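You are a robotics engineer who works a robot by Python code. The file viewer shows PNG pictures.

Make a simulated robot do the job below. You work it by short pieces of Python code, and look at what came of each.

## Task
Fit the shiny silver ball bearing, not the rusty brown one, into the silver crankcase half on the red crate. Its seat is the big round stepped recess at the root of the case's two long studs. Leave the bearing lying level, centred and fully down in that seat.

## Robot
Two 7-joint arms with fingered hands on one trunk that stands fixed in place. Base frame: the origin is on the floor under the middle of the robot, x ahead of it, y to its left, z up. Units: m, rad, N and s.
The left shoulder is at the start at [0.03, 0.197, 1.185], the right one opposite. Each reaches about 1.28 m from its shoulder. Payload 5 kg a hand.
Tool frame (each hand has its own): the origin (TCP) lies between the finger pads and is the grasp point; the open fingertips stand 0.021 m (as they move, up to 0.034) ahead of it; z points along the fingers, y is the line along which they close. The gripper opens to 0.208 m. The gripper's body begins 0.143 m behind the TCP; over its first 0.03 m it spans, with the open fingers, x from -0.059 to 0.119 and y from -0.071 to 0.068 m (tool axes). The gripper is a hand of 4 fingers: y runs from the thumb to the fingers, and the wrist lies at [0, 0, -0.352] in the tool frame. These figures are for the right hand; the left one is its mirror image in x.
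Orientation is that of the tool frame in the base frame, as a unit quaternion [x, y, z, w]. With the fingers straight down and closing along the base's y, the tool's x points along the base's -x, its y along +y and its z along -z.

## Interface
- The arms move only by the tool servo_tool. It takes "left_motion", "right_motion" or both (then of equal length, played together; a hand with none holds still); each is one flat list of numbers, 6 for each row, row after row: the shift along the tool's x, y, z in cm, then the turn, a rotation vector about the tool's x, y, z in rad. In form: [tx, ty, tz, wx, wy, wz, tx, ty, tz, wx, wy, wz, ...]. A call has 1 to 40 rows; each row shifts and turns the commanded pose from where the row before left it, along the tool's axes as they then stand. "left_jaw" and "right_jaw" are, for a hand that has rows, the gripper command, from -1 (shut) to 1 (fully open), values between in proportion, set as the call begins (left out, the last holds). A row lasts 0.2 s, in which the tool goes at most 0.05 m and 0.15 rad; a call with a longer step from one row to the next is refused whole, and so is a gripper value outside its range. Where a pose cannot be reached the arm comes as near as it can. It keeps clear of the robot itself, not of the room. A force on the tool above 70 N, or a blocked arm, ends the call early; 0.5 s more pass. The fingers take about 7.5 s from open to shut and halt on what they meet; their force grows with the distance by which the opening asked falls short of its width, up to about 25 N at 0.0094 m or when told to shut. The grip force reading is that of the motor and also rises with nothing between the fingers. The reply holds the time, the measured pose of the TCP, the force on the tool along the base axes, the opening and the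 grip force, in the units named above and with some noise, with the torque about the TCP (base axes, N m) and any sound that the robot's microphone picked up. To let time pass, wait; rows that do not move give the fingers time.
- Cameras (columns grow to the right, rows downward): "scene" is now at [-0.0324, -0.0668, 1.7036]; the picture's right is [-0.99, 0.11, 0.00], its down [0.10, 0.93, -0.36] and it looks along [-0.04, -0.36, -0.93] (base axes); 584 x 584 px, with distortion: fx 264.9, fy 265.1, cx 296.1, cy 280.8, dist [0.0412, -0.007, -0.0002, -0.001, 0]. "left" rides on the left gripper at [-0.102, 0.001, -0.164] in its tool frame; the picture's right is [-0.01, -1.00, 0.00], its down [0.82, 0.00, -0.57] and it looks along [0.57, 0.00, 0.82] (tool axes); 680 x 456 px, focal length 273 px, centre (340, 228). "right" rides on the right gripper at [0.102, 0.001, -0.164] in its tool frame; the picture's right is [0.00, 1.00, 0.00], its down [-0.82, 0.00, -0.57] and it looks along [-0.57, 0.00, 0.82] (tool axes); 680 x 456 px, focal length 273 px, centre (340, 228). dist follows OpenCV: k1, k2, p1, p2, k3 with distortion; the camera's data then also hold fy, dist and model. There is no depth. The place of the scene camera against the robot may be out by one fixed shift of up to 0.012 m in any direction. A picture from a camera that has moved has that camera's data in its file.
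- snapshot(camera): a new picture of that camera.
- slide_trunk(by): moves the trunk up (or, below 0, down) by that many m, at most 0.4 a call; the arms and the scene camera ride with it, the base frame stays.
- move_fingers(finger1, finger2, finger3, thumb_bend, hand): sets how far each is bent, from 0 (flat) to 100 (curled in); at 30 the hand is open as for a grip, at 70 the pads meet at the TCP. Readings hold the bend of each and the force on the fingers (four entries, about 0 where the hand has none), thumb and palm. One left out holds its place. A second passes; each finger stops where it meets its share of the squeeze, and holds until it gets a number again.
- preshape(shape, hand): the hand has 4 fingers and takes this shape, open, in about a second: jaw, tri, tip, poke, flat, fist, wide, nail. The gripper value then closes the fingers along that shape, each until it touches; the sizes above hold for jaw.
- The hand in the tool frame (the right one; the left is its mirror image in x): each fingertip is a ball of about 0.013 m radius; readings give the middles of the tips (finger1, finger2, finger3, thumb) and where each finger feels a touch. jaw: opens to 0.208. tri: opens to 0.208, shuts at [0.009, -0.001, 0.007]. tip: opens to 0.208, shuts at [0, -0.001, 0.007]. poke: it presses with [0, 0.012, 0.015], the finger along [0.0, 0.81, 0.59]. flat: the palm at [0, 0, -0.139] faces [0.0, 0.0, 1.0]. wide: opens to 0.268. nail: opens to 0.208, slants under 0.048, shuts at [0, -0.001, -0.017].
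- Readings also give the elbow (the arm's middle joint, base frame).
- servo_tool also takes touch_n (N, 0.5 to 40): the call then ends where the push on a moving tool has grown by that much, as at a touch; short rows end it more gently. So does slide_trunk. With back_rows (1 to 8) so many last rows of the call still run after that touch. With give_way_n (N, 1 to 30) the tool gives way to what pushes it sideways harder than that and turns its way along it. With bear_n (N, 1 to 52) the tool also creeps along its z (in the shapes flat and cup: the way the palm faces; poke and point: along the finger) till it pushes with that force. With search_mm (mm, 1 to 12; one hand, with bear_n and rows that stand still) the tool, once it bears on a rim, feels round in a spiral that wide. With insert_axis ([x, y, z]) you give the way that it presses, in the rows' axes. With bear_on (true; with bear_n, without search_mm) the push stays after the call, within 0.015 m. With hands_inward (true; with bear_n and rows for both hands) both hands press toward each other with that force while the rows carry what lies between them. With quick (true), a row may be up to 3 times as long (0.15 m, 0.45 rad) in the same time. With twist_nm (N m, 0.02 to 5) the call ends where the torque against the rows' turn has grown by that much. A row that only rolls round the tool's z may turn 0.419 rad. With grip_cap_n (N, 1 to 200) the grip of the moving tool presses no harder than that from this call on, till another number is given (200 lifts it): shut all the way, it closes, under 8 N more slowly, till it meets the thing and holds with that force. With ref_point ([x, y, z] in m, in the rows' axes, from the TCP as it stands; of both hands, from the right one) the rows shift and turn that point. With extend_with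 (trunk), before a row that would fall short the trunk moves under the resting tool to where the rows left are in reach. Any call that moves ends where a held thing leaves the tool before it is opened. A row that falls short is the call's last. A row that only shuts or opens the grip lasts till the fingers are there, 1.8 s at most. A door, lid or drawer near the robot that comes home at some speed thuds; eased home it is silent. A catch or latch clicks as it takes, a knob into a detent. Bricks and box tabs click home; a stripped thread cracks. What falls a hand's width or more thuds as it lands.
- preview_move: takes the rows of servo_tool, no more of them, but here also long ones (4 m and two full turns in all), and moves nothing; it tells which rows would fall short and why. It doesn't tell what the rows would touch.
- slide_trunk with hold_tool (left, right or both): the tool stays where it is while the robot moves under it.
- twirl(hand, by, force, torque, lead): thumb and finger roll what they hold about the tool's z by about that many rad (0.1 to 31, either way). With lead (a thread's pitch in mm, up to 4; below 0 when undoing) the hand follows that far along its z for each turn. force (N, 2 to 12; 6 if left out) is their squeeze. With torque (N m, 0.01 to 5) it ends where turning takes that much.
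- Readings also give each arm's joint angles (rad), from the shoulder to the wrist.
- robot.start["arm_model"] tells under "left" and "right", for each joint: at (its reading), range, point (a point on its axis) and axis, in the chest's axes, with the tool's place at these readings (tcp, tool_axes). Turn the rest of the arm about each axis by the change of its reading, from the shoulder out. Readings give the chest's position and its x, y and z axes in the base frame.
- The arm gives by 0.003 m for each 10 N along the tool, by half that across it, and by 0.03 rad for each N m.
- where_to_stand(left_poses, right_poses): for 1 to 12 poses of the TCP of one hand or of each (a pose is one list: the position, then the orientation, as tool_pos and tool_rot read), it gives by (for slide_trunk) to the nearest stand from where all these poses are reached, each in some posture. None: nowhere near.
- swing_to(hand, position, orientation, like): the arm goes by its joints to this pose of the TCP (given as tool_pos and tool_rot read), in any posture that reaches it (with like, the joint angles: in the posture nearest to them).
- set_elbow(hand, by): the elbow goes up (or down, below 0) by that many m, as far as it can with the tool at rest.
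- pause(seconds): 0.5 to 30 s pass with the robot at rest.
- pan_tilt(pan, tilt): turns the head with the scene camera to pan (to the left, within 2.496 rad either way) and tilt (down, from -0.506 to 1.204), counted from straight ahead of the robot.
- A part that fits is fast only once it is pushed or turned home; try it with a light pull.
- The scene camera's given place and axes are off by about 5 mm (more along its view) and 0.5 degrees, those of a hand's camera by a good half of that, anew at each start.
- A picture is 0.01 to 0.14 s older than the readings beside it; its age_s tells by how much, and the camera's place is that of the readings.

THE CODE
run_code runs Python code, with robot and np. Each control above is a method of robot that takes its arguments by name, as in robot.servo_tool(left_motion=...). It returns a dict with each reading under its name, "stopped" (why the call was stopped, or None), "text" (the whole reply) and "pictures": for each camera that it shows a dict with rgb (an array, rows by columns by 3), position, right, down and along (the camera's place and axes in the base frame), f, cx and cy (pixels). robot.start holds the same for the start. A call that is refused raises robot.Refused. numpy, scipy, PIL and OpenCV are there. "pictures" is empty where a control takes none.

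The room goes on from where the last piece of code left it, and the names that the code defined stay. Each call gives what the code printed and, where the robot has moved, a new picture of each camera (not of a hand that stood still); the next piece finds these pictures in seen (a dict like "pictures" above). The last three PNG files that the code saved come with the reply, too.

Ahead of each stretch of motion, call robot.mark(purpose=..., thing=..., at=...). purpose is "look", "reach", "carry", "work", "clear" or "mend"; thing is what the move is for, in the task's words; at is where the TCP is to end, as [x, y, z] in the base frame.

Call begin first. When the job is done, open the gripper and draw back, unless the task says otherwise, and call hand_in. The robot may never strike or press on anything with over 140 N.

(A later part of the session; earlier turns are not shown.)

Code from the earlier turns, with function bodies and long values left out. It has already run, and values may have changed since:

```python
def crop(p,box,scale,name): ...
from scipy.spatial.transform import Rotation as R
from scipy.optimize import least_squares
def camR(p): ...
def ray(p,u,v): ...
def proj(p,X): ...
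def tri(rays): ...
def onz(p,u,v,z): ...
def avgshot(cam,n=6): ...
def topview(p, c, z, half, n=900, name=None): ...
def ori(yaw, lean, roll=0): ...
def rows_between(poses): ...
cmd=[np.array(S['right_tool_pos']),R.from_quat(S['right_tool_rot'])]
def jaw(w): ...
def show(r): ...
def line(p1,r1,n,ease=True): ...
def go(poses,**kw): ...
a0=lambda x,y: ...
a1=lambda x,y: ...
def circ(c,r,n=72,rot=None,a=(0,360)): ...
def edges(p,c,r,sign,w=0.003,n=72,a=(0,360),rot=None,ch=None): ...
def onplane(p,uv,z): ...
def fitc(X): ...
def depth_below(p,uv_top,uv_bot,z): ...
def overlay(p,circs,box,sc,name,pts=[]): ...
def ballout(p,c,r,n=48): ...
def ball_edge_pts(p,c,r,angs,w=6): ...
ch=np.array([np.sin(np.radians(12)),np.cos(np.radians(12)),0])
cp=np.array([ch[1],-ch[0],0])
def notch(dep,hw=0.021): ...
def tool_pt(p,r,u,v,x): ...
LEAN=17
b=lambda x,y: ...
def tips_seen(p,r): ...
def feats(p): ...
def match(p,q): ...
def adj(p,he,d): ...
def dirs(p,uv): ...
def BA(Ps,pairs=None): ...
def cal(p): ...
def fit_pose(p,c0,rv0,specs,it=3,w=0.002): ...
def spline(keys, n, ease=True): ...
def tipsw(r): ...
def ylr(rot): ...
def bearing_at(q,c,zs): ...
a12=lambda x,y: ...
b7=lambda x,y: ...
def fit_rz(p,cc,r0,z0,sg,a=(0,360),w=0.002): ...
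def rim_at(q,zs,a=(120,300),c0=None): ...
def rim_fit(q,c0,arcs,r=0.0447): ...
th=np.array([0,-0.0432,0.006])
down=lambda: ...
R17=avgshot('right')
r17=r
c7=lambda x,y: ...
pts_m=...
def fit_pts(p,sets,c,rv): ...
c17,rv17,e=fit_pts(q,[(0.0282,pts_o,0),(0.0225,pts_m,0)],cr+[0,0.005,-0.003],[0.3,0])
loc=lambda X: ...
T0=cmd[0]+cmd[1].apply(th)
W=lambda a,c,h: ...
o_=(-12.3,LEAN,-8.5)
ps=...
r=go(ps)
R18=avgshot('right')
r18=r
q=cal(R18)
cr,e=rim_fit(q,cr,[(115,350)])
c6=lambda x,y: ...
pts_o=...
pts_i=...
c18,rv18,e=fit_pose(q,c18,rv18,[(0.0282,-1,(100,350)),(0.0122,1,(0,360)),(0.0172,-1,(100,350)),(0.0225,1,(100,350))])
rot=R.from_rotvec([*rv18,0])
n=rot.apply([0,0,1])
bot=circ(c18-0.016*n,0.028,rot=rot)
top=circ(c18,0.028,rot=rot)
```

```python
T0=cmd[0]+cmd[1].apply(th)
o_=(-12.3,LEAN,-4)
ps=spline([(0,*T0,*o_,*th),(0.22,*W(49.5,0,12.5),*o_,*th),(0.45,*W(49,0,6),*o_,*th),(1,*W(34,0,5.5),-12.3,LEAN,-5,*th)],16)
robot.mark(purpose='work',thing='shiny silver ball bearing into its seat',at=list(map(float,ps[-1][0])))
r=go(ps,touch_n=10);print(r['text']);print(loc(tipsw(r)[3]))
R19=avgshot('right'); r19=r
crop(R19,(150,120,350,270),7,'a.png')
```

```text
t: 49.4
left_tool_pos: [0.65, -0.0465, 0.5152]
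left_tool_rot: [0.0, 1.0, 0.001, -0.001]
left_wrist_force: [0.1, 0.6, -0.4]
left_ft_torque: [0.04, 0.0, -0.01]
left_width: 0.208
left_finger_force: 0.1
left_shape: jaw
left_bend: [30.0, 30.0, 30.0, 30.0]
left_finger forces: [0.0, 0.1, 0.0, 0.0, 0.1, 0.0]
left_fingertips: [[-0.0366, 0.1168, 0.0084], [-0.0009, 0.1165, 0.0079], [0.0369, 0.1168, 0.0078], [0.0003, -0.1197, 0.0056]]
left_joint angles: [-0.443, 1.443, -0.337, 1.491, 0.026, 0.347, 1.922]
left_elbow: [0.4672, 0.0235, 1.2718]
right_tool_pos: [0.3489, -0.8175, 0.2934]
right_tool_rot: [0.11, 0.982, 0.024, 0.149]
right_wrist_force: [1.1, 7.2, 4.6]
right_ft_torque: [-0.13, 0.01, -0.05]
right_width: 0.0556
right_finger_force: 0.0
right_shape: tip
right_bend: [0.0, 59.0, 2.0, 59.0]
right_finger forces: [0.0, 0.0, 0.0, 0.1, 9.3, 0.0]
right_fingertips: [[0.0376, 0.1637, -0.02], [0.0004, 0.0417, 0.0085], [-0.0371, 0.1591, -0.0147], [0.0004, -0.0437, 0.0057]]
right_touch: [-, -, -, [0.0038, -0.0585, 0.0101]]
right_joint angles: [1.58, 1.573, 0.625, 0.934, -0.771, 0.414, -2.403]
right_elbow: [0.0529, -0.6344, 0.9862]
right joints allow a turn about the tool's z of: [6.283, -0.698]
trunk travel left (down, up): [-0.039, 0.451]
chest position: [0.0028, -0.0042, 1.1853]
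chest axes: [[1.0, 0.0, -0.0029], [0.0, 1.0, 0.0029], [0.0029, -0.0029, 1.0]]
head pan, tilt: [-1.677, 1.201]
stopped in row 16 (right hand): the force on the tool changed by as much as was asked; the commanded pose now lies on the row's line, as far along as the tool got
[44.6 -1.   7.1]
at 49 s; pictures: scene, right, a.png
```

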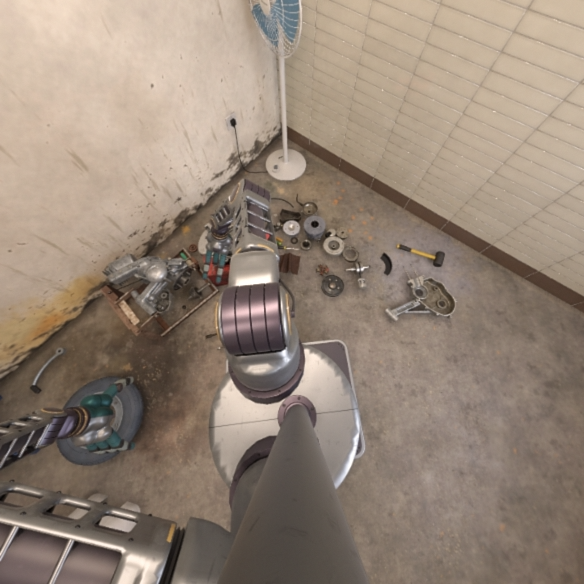

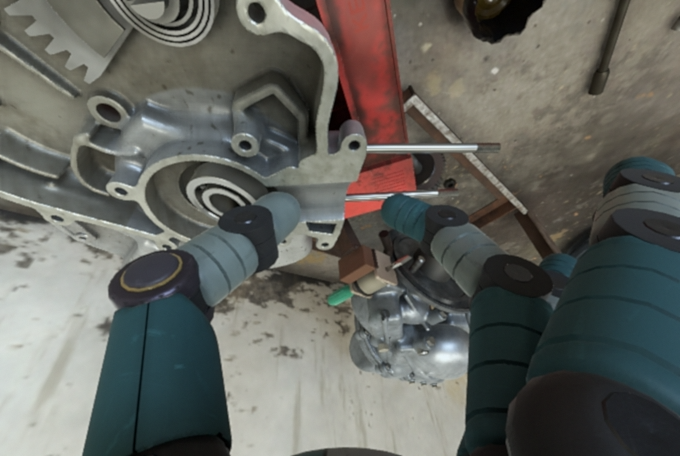

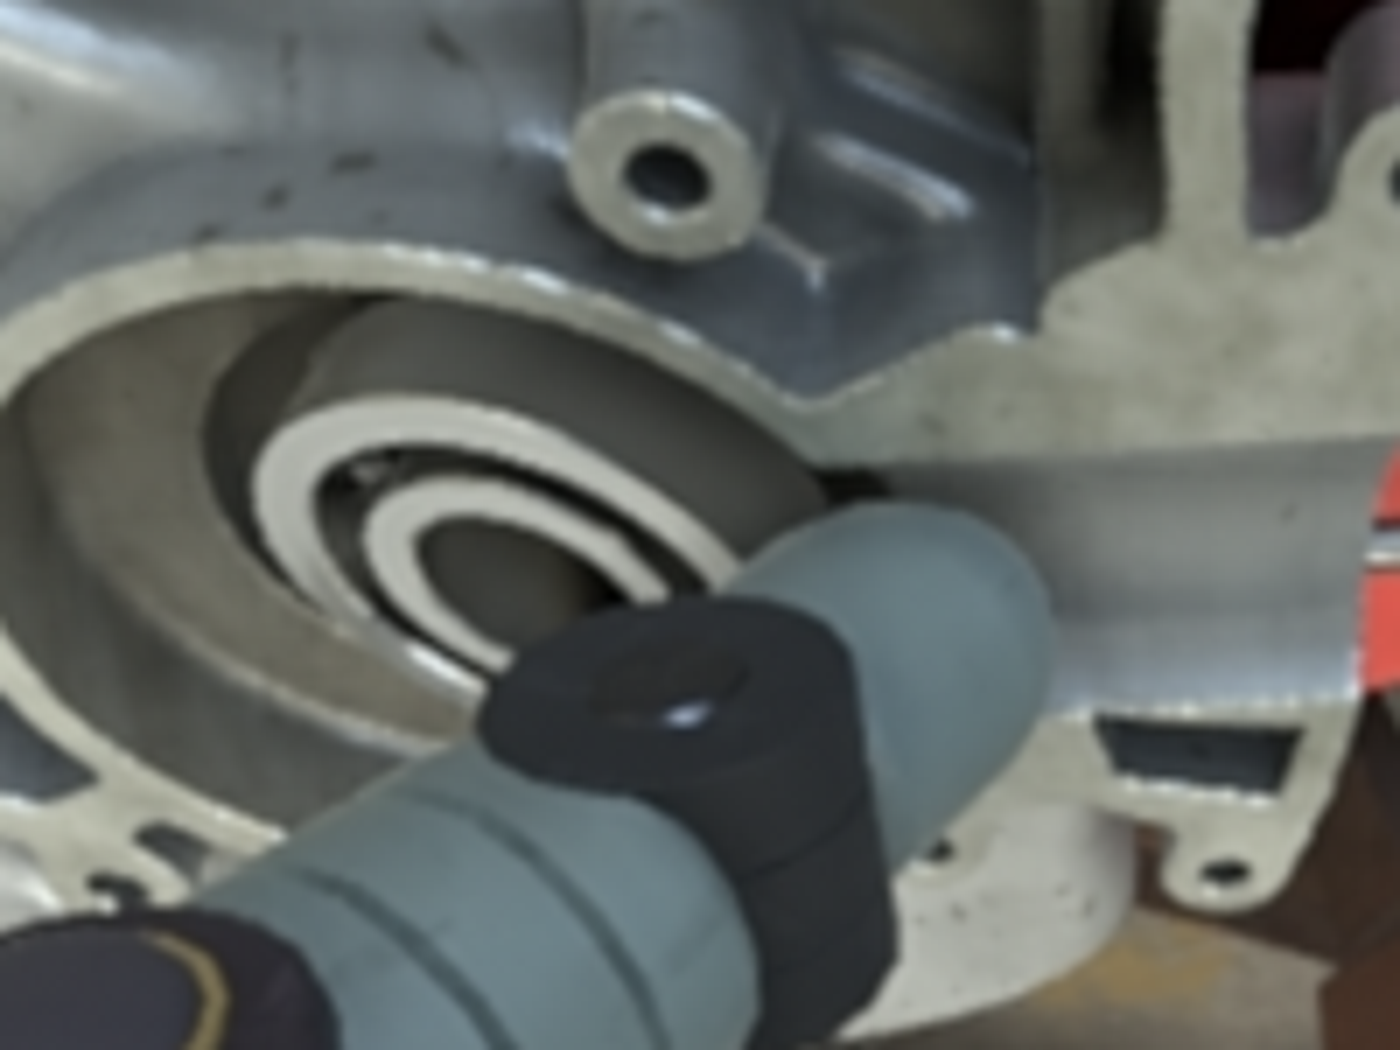

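```python
cmd[1]=ori(-12.3,LEAN,-4.7)
T0=cmd[0]+cmd[1].apply(th);print(loc(T0))
o_=(-12.3,LEAN,-4.7)
ps=spline([(0,*T0,*o_,*th),(0.35,*(T0+0.005*ch+[0,0,0.003]),*o_,*th),(0.7,*(T0+0.003*ch+[0,0,0.011]),*o_,*th),(1,*(T0-0.004*ch+[0,0,0.012]),*o_,*th)],6)
robot.mark(purpose='mend',thing='shiny silver ball bearing',at=list(map(float,ps[-1][0])))
r=go(ps);show(r);print(r.get('right_touch'))
R20=avgshot('right'); r20=r
def state(Rn,rn,c0,rv0,arcs=[(115,300)],ba=(130,320),box=(150,120,350,270)):
    global cr
    q=cal(Rn); cr,e=rim_fit(q,cr,arcs);print('rim',cr.round(4),round(e,5))
    c,rv,e=fit_pose(q,c0,rv0,[(0.0282,-1,ba),(0.0122,1,ba),(0.0172,-1,ba),(0.0225,1,ba)],it=5,w=0.0025);print(np.degrees(rv).round(1),round(e,5))
    rot=R.from_rotvec([*rv,0]);n=rot.apply([0,0,1])
    bot=circ(c-0.016*n,0.028,rot=rot);top=circ(c,0.028,rot=rot)
    print('top c',loc(c),'bot c',loc(c-0.016*n),'lowest',loc(bot[bot[:,2].argmin()]),'top hi',loc(top[top[:,2].argmax()]),'thumb read',loc(tipsw(rn)[3]),'by tcp',loc(np.array(rn['right_tool_pos'])+cmd[1].apply(th)),'cmd',loc(cmd[0]+cmd[1].apply(th)))
    overlay(q,[(circ(cr,0.0447),(255,0,0)),(circ(cr-[0,0,0.019],0.0291),(255,255,0)),(top,(0,255,0)),(bot,(0,255,255)),(ballout(q,tipsw(rn)[3],0.015),(255,255,255))],box,7,'a.png')
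    return c,rv
c20,rv20=state(R20,r20,c18,rv18)
```

```text
[45.1 -0.7  6.9]
t 51.1
stopped None
right_tool_pos [0.347, -0.8273, 0.3048]
right_tool_rot [0.11, 0.982, 0.025, 0.149]
right_wrist_force [0.6, 2.5, 0.9]
right_ft_torque [-0.06, -0.03, 0.03]
right_width 0.0571
right_finger_force 0.1
right_bend [0.0, 59.0, 2.0, 59.0]
right_finger forces [0.1, 0.0, 0.1, 0.1, 3.1, 0.0]
right_fingertips [[0.0376, 0.1637, -0.02], [0.0004, 0.0417, 0.0085], [-0.0371, 0.1591, -0.0147], [-0.0002, -0.0442, 0.0064]]
right_joint angles [1.585, 1.555, 0.628, 0.942, -0.766, 0.426, -2.405]
trunk travel left (down, up) [-0.039, 0.451]
[None, None, None, [0.0052, -0.0571, 0.0114]]
rim [ 0.3333 -0.9045  0.2779] 7e-05
[20.6  1.3] 0.00071
top c [ 25.8 -34.6  35.3] bot c [ 31.3 -36.1  20.3] lowest [  6.2 -28.4  10.5] top hi [ 50.9 -42.3  45.2] thumb read [34.8 -0.7 17.2] by tcp [35.8 -1.1 17.6] cmd [41.8 -1.3 18.2]
at 51 s; pictures: scene, right, a.png
```

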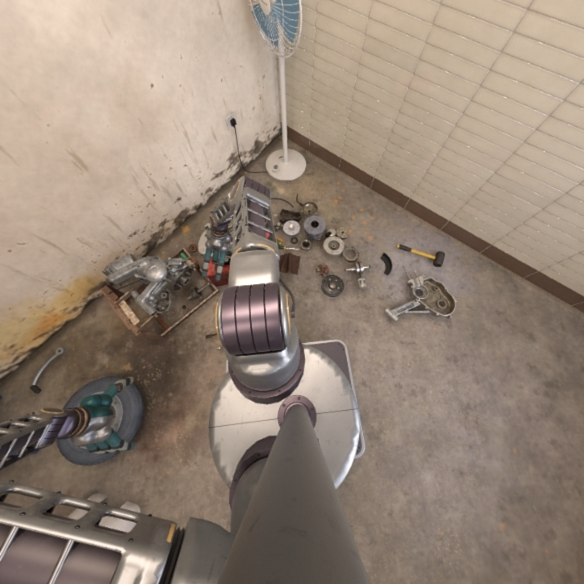

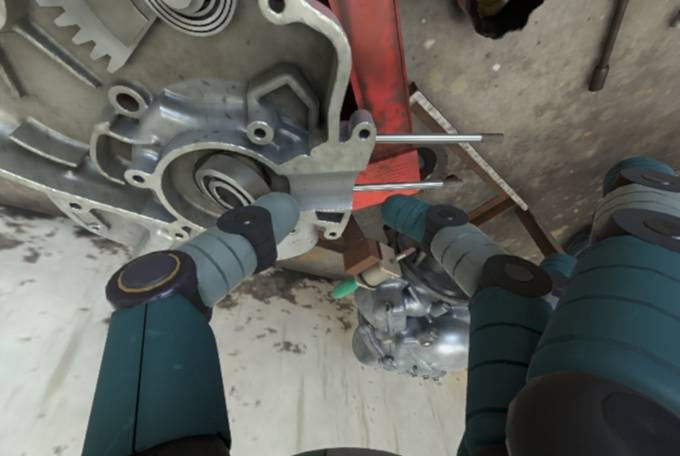

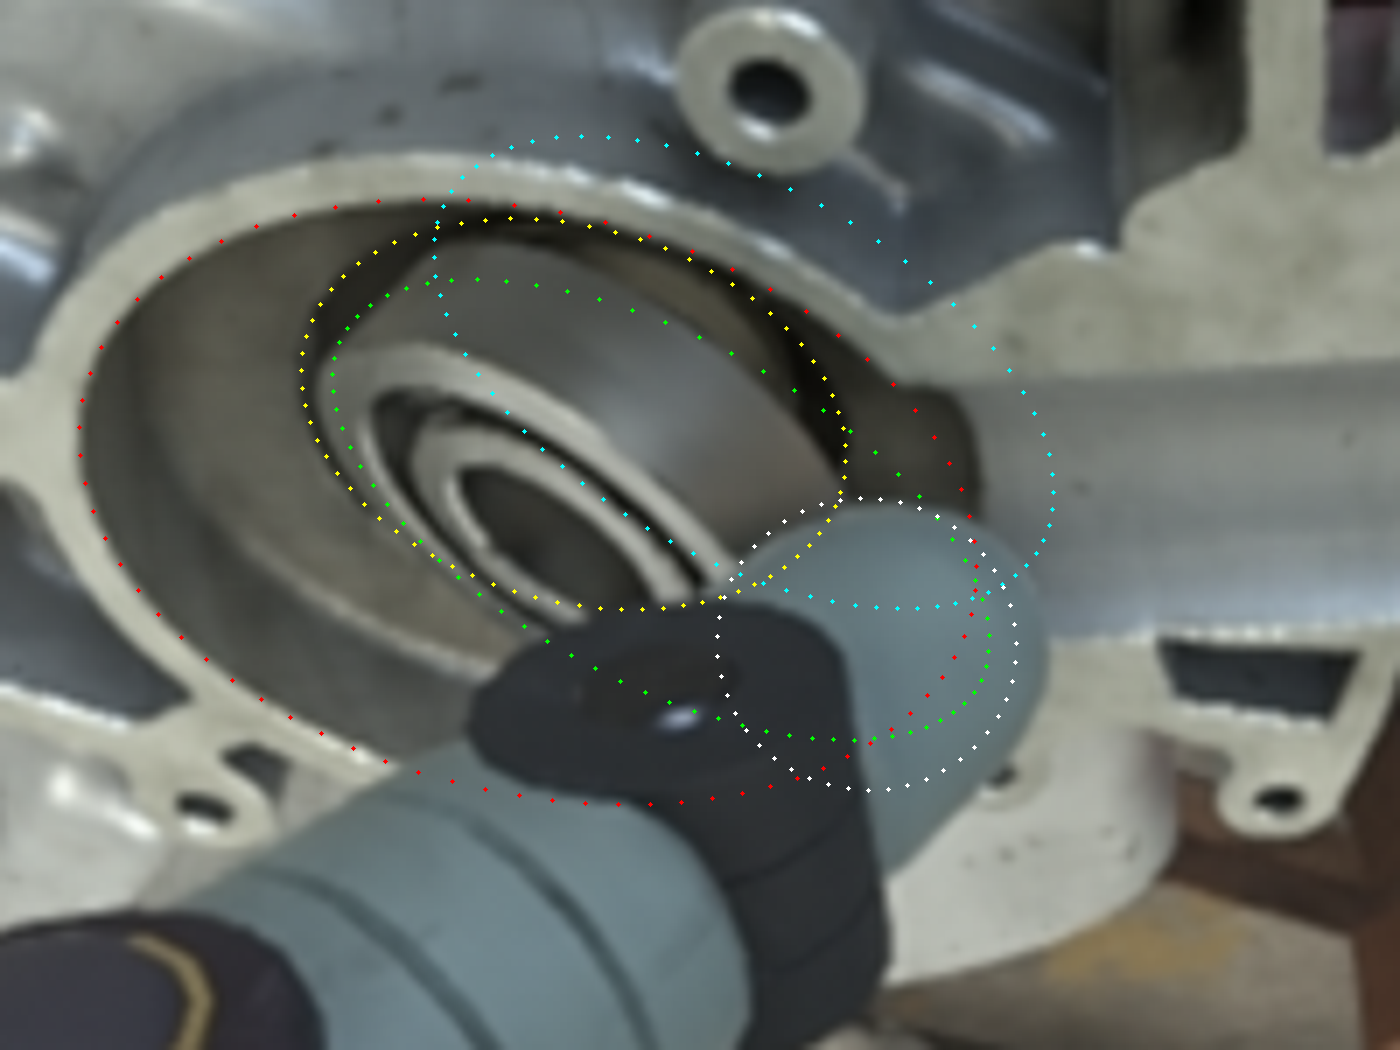

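```python
q=cal(R20)
im=np.asarray(R20['rgb'],float); im=np.clip((im/255)**0.8*300,0,255)
crop({'rgb':im},(180,140,290,220),12,'b.png')
c7=lambda x,y:(150+x/7,120+y/7)
pts_o=np.array([c7(*p) for p in [(740,575),(680,510),(600,437),(520,385),(440,350),(380,346),(330,362),(318,400),(335,450)]])
pts_m=np.array([c7(*p) for p in [(705,585),(620,497),(520,423),(450,392),(400,386),(372,405),(380,455),(440,530),(500,585)]])
pts_i=np.array([c7(*p) for p in [(650,590),(600,535),(530,478),(480,464),(460,480),(480,530),(540,585)]])
pts_b=np.array([c7(*p) for p in [(490,240),(560,250),(660,297),(750,370),(810,440),(840,485)]])
c20,rv20,e=fit_pts(q,[(0.0282,pts_o,0),(0.0225,pts_m,0),(0.0122,pts_i,0),(0.028,pts_b,-0.0155)],c18,[0.5,0]);print(c20,np.degrees(rv20),e)
def rep(q,c,rv,box):
    rot=R.from_rotvec([*rv,0]);n=rot.apply([0,0,1])
    bot=circ(c-0.016*n,0.028,rot=rot);top=circ(c,0.028,rot=rot)
    print('top c',loc(c),'bot c',loc(c-0.016*n),'lowest',loc(bot[bot[:,2].argmin()]),'top hi',loc(top[top[:,2].argmax()]),'top lo',loc(top[top[:,2].argmin()]))
    overlay(q,[(circ(cr,0.0447),(255,0,0)),(circ(cr-[0,0,0.019],0.0291),(255,255,0)),(top,(0,255,0)),(bot,(0,255,255))],box,7,'a.png')
rep(q,c20,rv20,(150,120,350,270))
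```

```text
[ 0.32814315 -0.90013262  0.28369204] [32.11174604 -0.52719883] 0.0007008379392012955
top c [ 3.2 -6.   5.8] bot c [11.5 -7.6 -7.8] lowest [-11.6  -2.6 -22.7] top hi [ 26.4 -11.   20.7] top lo [-20.   -1.   -9.1]
at 51 s; pictures: b.png, a.png
```

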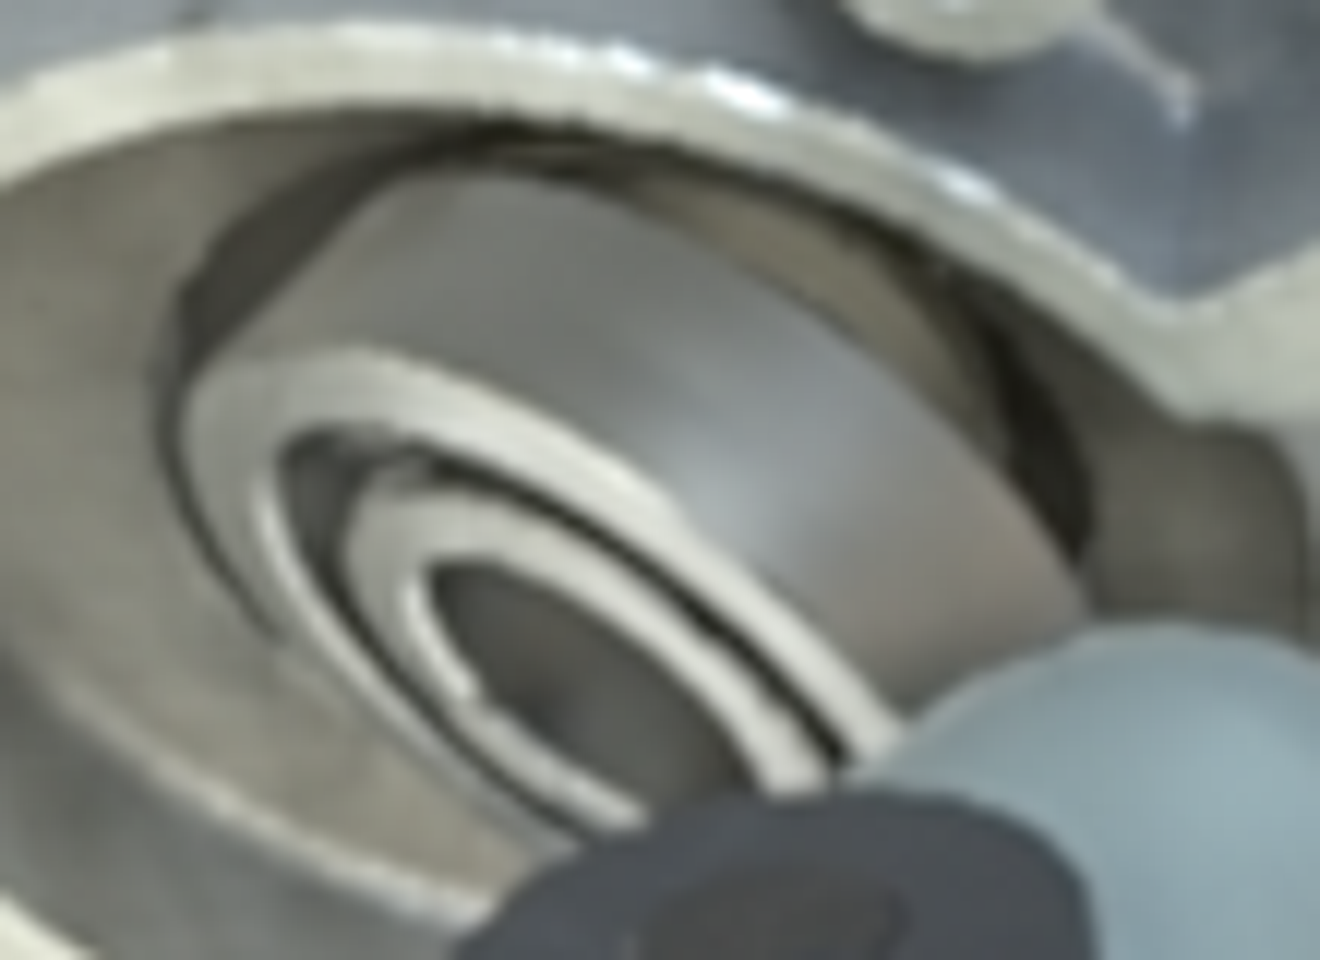

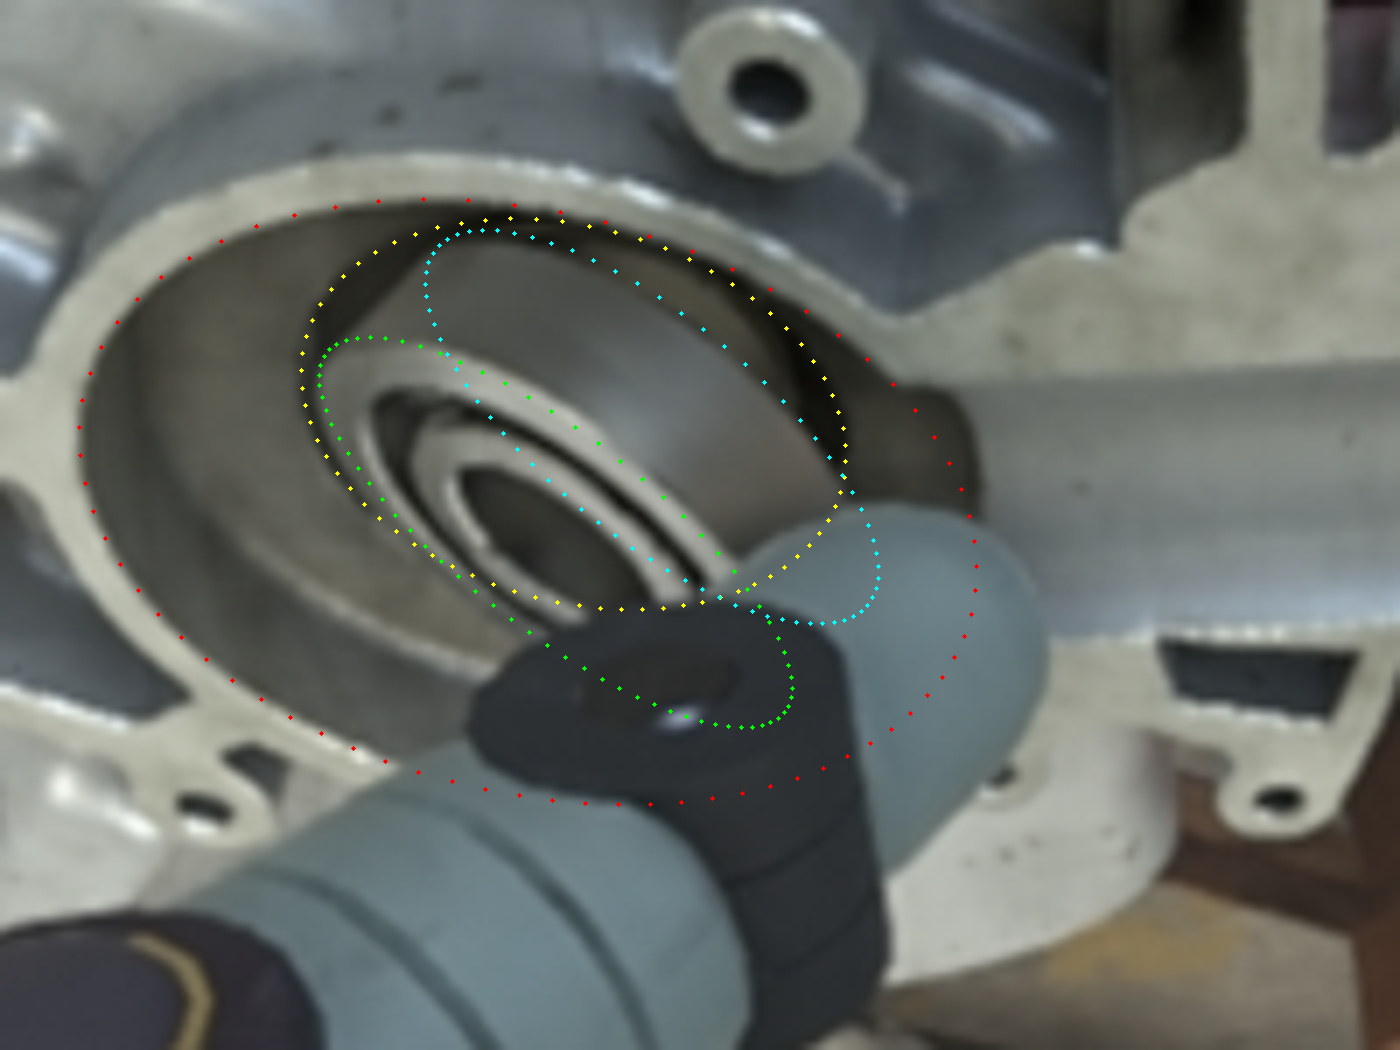

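```python
cmd[0]=np.array(r20['right_tool_pos'])-0.0003*ch
T0=cmd[0]+cmd[1].apply(th);print(loc(T0))
ps=spline([(0,*T0,*o_,*th),(1,*W(43,-0.7,16),*o_,*th)],6)
robot.mark(purpose='mend',thing='shiny silver ball bearing',at=list(map(float,ps[-1][0])))
r=go(ps);show(r);print(r.get('right_touch'))
R21=avgshot('right'); r21=r
c21,rv21=state(R21,r21,c18,rv18)
```

```text
[35.5 -1.1 17.6]
t 52.9
stopped None
right_tool_pos [0.349, -0.8208, 0.3018]
right_tool_rot [0.11, 0.982, 0.024, 0.149]
right_wrist_force [-0.1, -0.8, 0.3]
right_ft_torque [0.01, 0.01, 0.0]
right_width 0.0567
right_finger_force 0.0
right_bend [0.0, 59.0, 1.0, 59.0]
right_finger forces [0.1, 0.1, 0.1, 0.0, 0.1, 0.0]
right_fingertips [[0.0376, 0.1637, -0.02], [0.0004, 0.0417, 0.0085], [-0.0371, 0.1591, -0.0147], [-0.0002, -0.0442, 0.0064]]
right_joint angles [1.581, 1.552, 0.616, 0.962, -0.77, 0.407, -2.391]
trunk travel left (down, up) [-0.039, 0.451]
None
rim [ 0.334  -0.9051  0.2785] 7e-05
[15.  0.] 0.00025
top c [ 6.2 -1.2 -3.9] bot c [ 10.3  -2.1 -19.3] lowest [-16.2   3.5 -26.6] top hi [32.7 -6.9  3.4] thumb read [42.  -0.9 13.7] by tcp [43.  -1.3 14. ] cmd [43.5 -1.5 15.4]
at 53 s; pictures: scene, right, a.png
```

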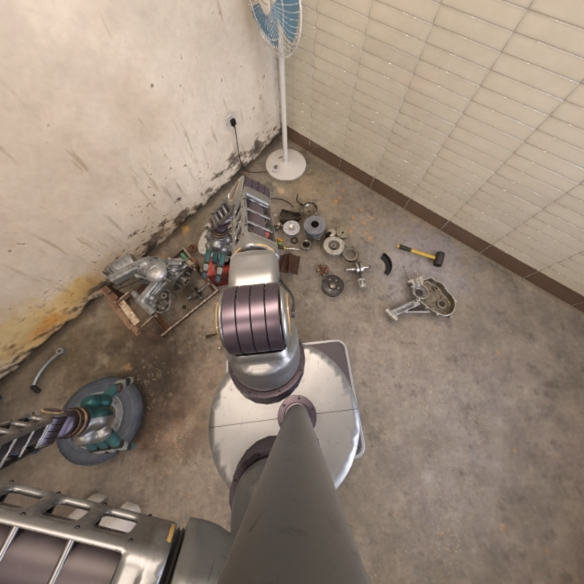

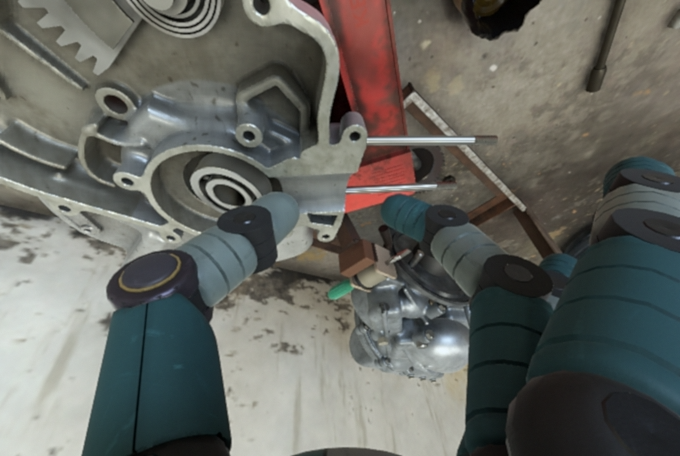

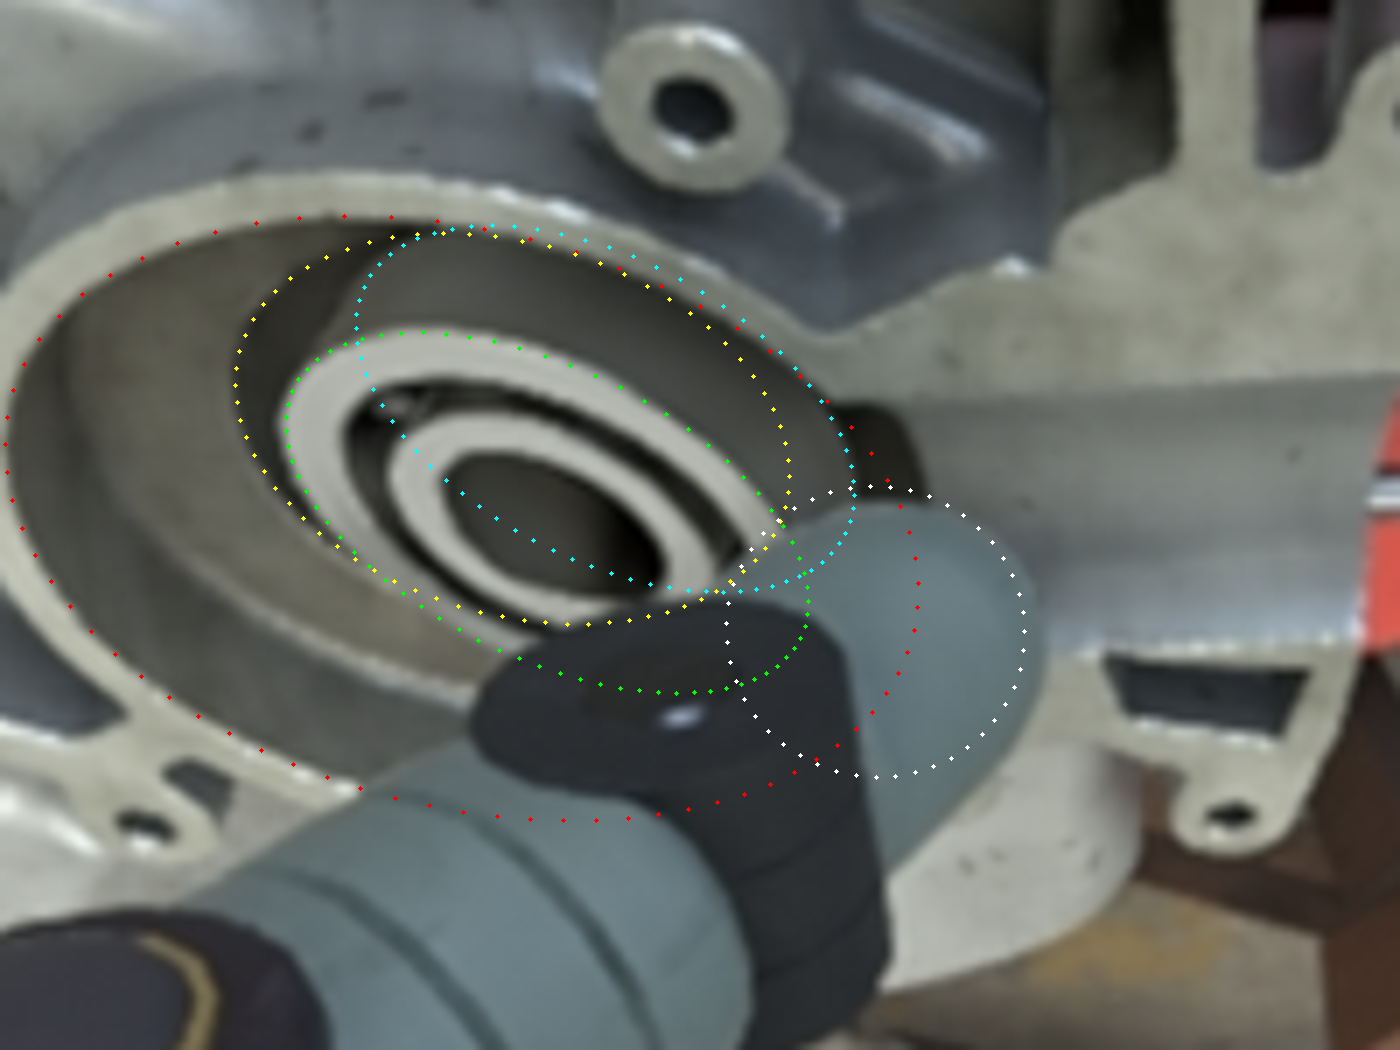

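```python
T0=cmd[0]+cmd[1].apply(th)
D=lambda a,c,h:ch*a/1000+cp*c/1000+np.array([0,0,h/1000])
ps=spline([(0,*T0,*o_,*th),(0.3,*(T0+D(-4,0,3)),*o_,*th),(0.5,*(T0+D(-5,0,1)),*o_,*th),(1,*(T0+D(-1.5,0,-6)),*o_,*th)],8)
robot.mark(purpose='work',thing='shiny silver ball bearing into its seat',at=list(map(float,ps[-1][0])))
r=go(ps);show(r);print(r.get('right_touch'))
R22=avgshot('right'); r22=r
c22,rv22=state(R22,r22,W(10,-1,-3),[0.03,0])
```

```text
t 55.0
stopped None
right_tool_pos [0.3492, -0.8198, 0.2965]
right_tool_rot [0.11, 0.982, 0.025, 0.149]
right_wrist_force [-0.3, 0.1, -0.6]
right_ft_torque [-0.03, 0.04, 0.0]
right_width 0.0567
right_finger_force 0.1
right_bend [0.0, 59.0, 1.0, 59.0]
right_finger forces [0.1, 0.0, 0.0, 0.1, 0.0, 0.1]
right_fingertips [[0.0376, 0.1637, -0.02], [0.0004, 0.0417, 0.0085], [-0.0371, 0.1591, -0.0147], [-0.0002, -0.0442, 0.0064]]
right_joint angles [1.58, 1.567, 0.625, 0.937, -0.768, 0.415, -2.403]
trunk travel left (down, up) [-0.039, 0.451]
None
rim [ 0.3323 -0.9041  0.2774] 7e-05
[13.2 -0.3] 0.00024
top c [ 5.3 -1.2 -3.9] bot c [  8.9  -1.9 -19.5] lowest [-17.8   3.8 -25.9] top hi [32.  -6.9  2.5] thumb read [42.4  1.   9.5] by tcp [43.4  0.5  9.9] cmd [41.3  0.4 10.5]
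at 55 s; pictures: scene, right, a.png
```

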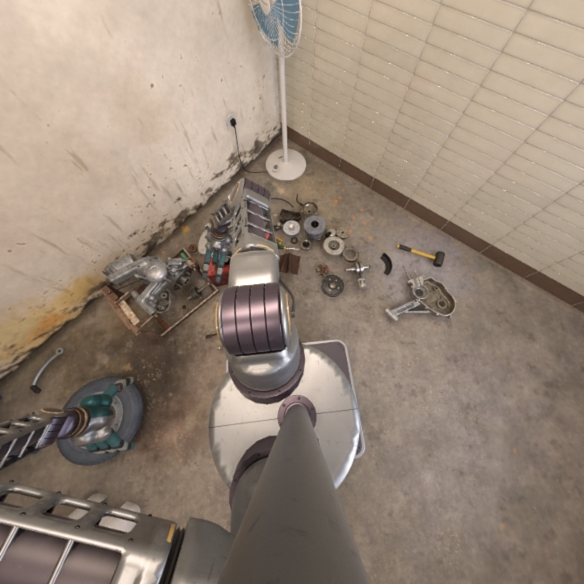

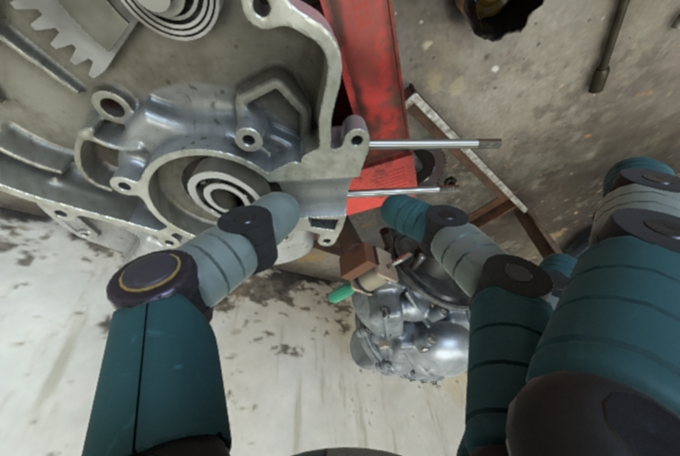

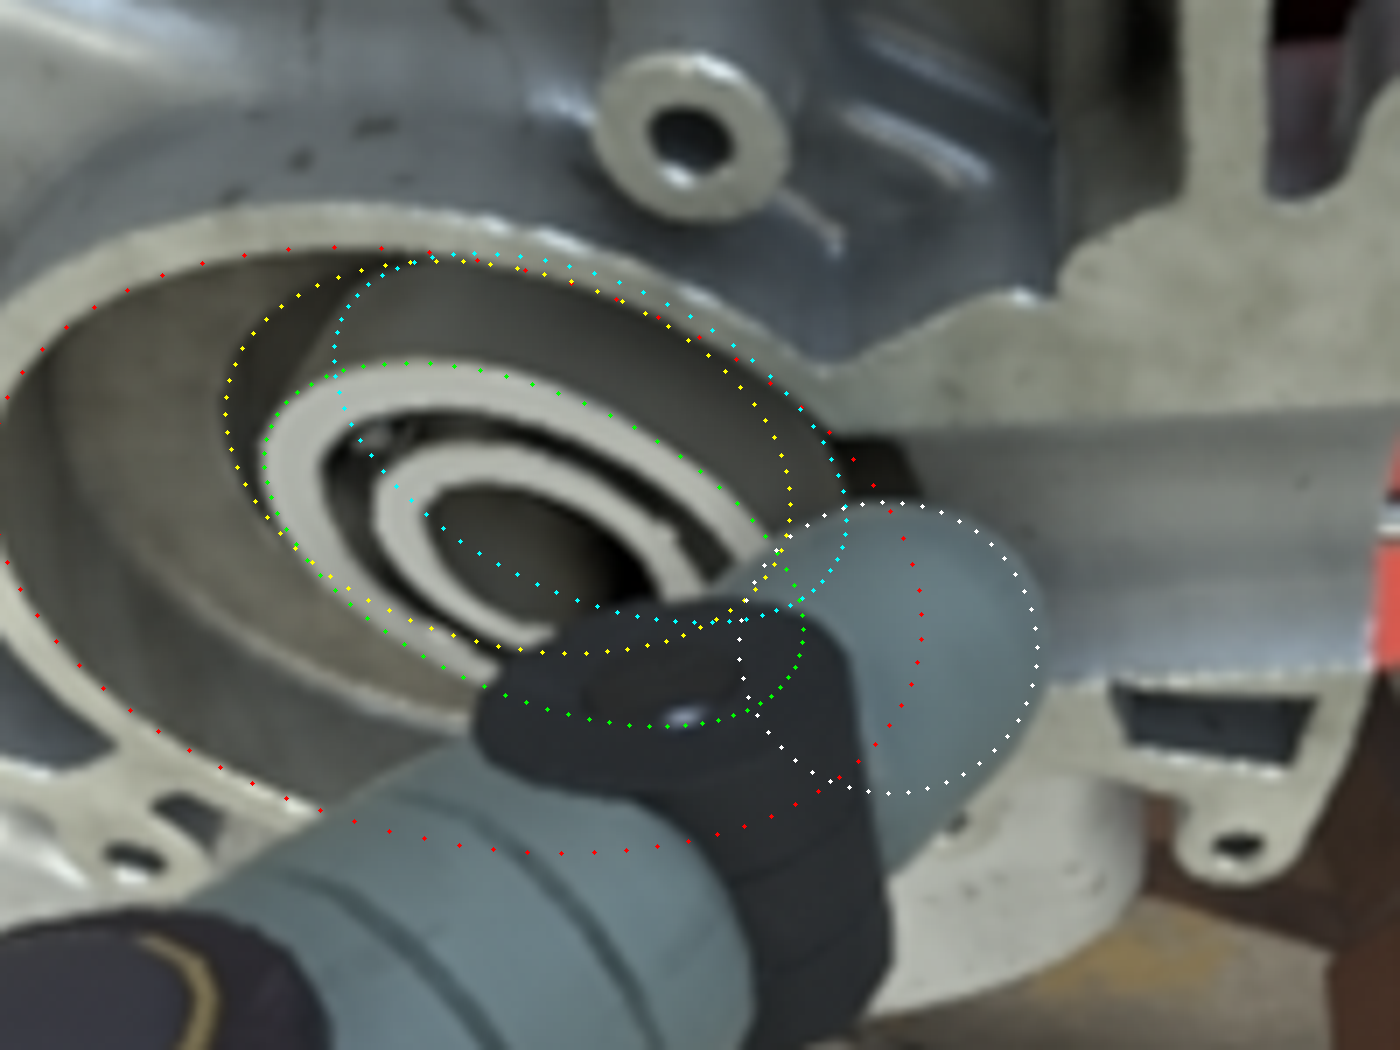

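```python
T0=cmd[0]+cmd[1].apply(th)
ps=spline([(0,*T0,*o_,*th),(0.6,*(T0+D(-5.5,-0.5,-5)),*o_,*th),(1,*(T0+D(-9.5,-0.5,-7)),*o_,*th)],10)
robot.mark(purpose='work',thing='shiny silver ball bearing into its seat',at=list(map(float,ps[-1][0])))
r=go(ps,touch_n=10);print(r['text'])
R23=avgshot('right'); r23=r
crop(R23,(150,120,350,270),7,'b.png')
c23,rv23=state(R23,r23,W(0,0,-9.5),[0.0,0])
```

```text
t: 57.7
left_tool_pos: [0.6501, -0.0463, 0.5151]
left_tool_rot: [0.0, 1.0, 0.001, -0.001]
left_wrist_force: [-0.3, 0.0, -0.4]
left_ft_torque: [0.02, 0.01, -0.01]
left_width: 0.208
left_finger_force: 0.0
left_shape: jaw
left_bend: [30.0, 30.0, 30.0, 30.0]
left_finger forces: [0.1, 0.0, 0.0, 0.0, 0.0, 0.0]
left_fingertips: [[-0.0366, 0.1168, 0.0084], [-0.0009, 0.1165, 0.0079], [0.0369, 0.1168, 0.0078], [0.0003, -0.1197, 0.0056]]
left_joint angles: [-0.443, 1.442, -0.335, 1.492, 0.026, 0.347, 1.922]
left_elbow: [0.4692, 0.0229, 1.2706]
right_tool_pos: [0.346, -0.8293, 0.29]
right_tool_rot: [0.11, 0.982, 0.025, 0.149]
right_wrist_force: [-0.2, -0.2, -0.9]
right_ft_torque: [-0.01, -0.02, 0.0]
right_width: 0.0568
right_finger_force: 0.1
right_shape: tip
right_bend: [0.0, 59.0, 1.0, 59.0]
right_finger forces: [0.0, 0.0, 0.0, 0.1, 0.1, 0.1]
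right_fingertips: [[0.0376, 0.1637, -0.02], [0.0004, 0.0417, 0.0085], [-0.0371, 0.1591, -0.0147], [-0.0002, -0.0442, 0.0064]]
right_joint angles: [1.576, 1.6, 0.653, 0.871, -0.759, 0.452, -2.449]
right_elbow: [0.0535, -0.6301, 0.9739]
right joints allow a turn about the tool's z of: [6.283, -0.698]
trunk travel left (down, up): [-0.039, 0.451]
chest position: [0.003, -0.0047, 1.1852]
chest axes: [[1.0, 0.0, -0.003], [0.0, 1.0, 0.0034], [0.003, -0.0034, 1.0]]
head pan, tilt: [-1.677, 1.201]
rim [ 0.333  -0.9035  0.2784] 7e-05
[ 0.1 -0.7] 0.00017
top c [ -0.1  -0.8 -10. ] bot c [ -0.1  -0.6 -26. ] lowest [-10.5 -26.6 -26.3] top hi [10.4 25.1 -9.6] thumb read [31.7 -0.7  1.9] by tcp [32.7 -1.2  2.3] cmd [31.1 -0.7  2.5]
at 58 s; pictures: scene, right, b.png, a.png
```

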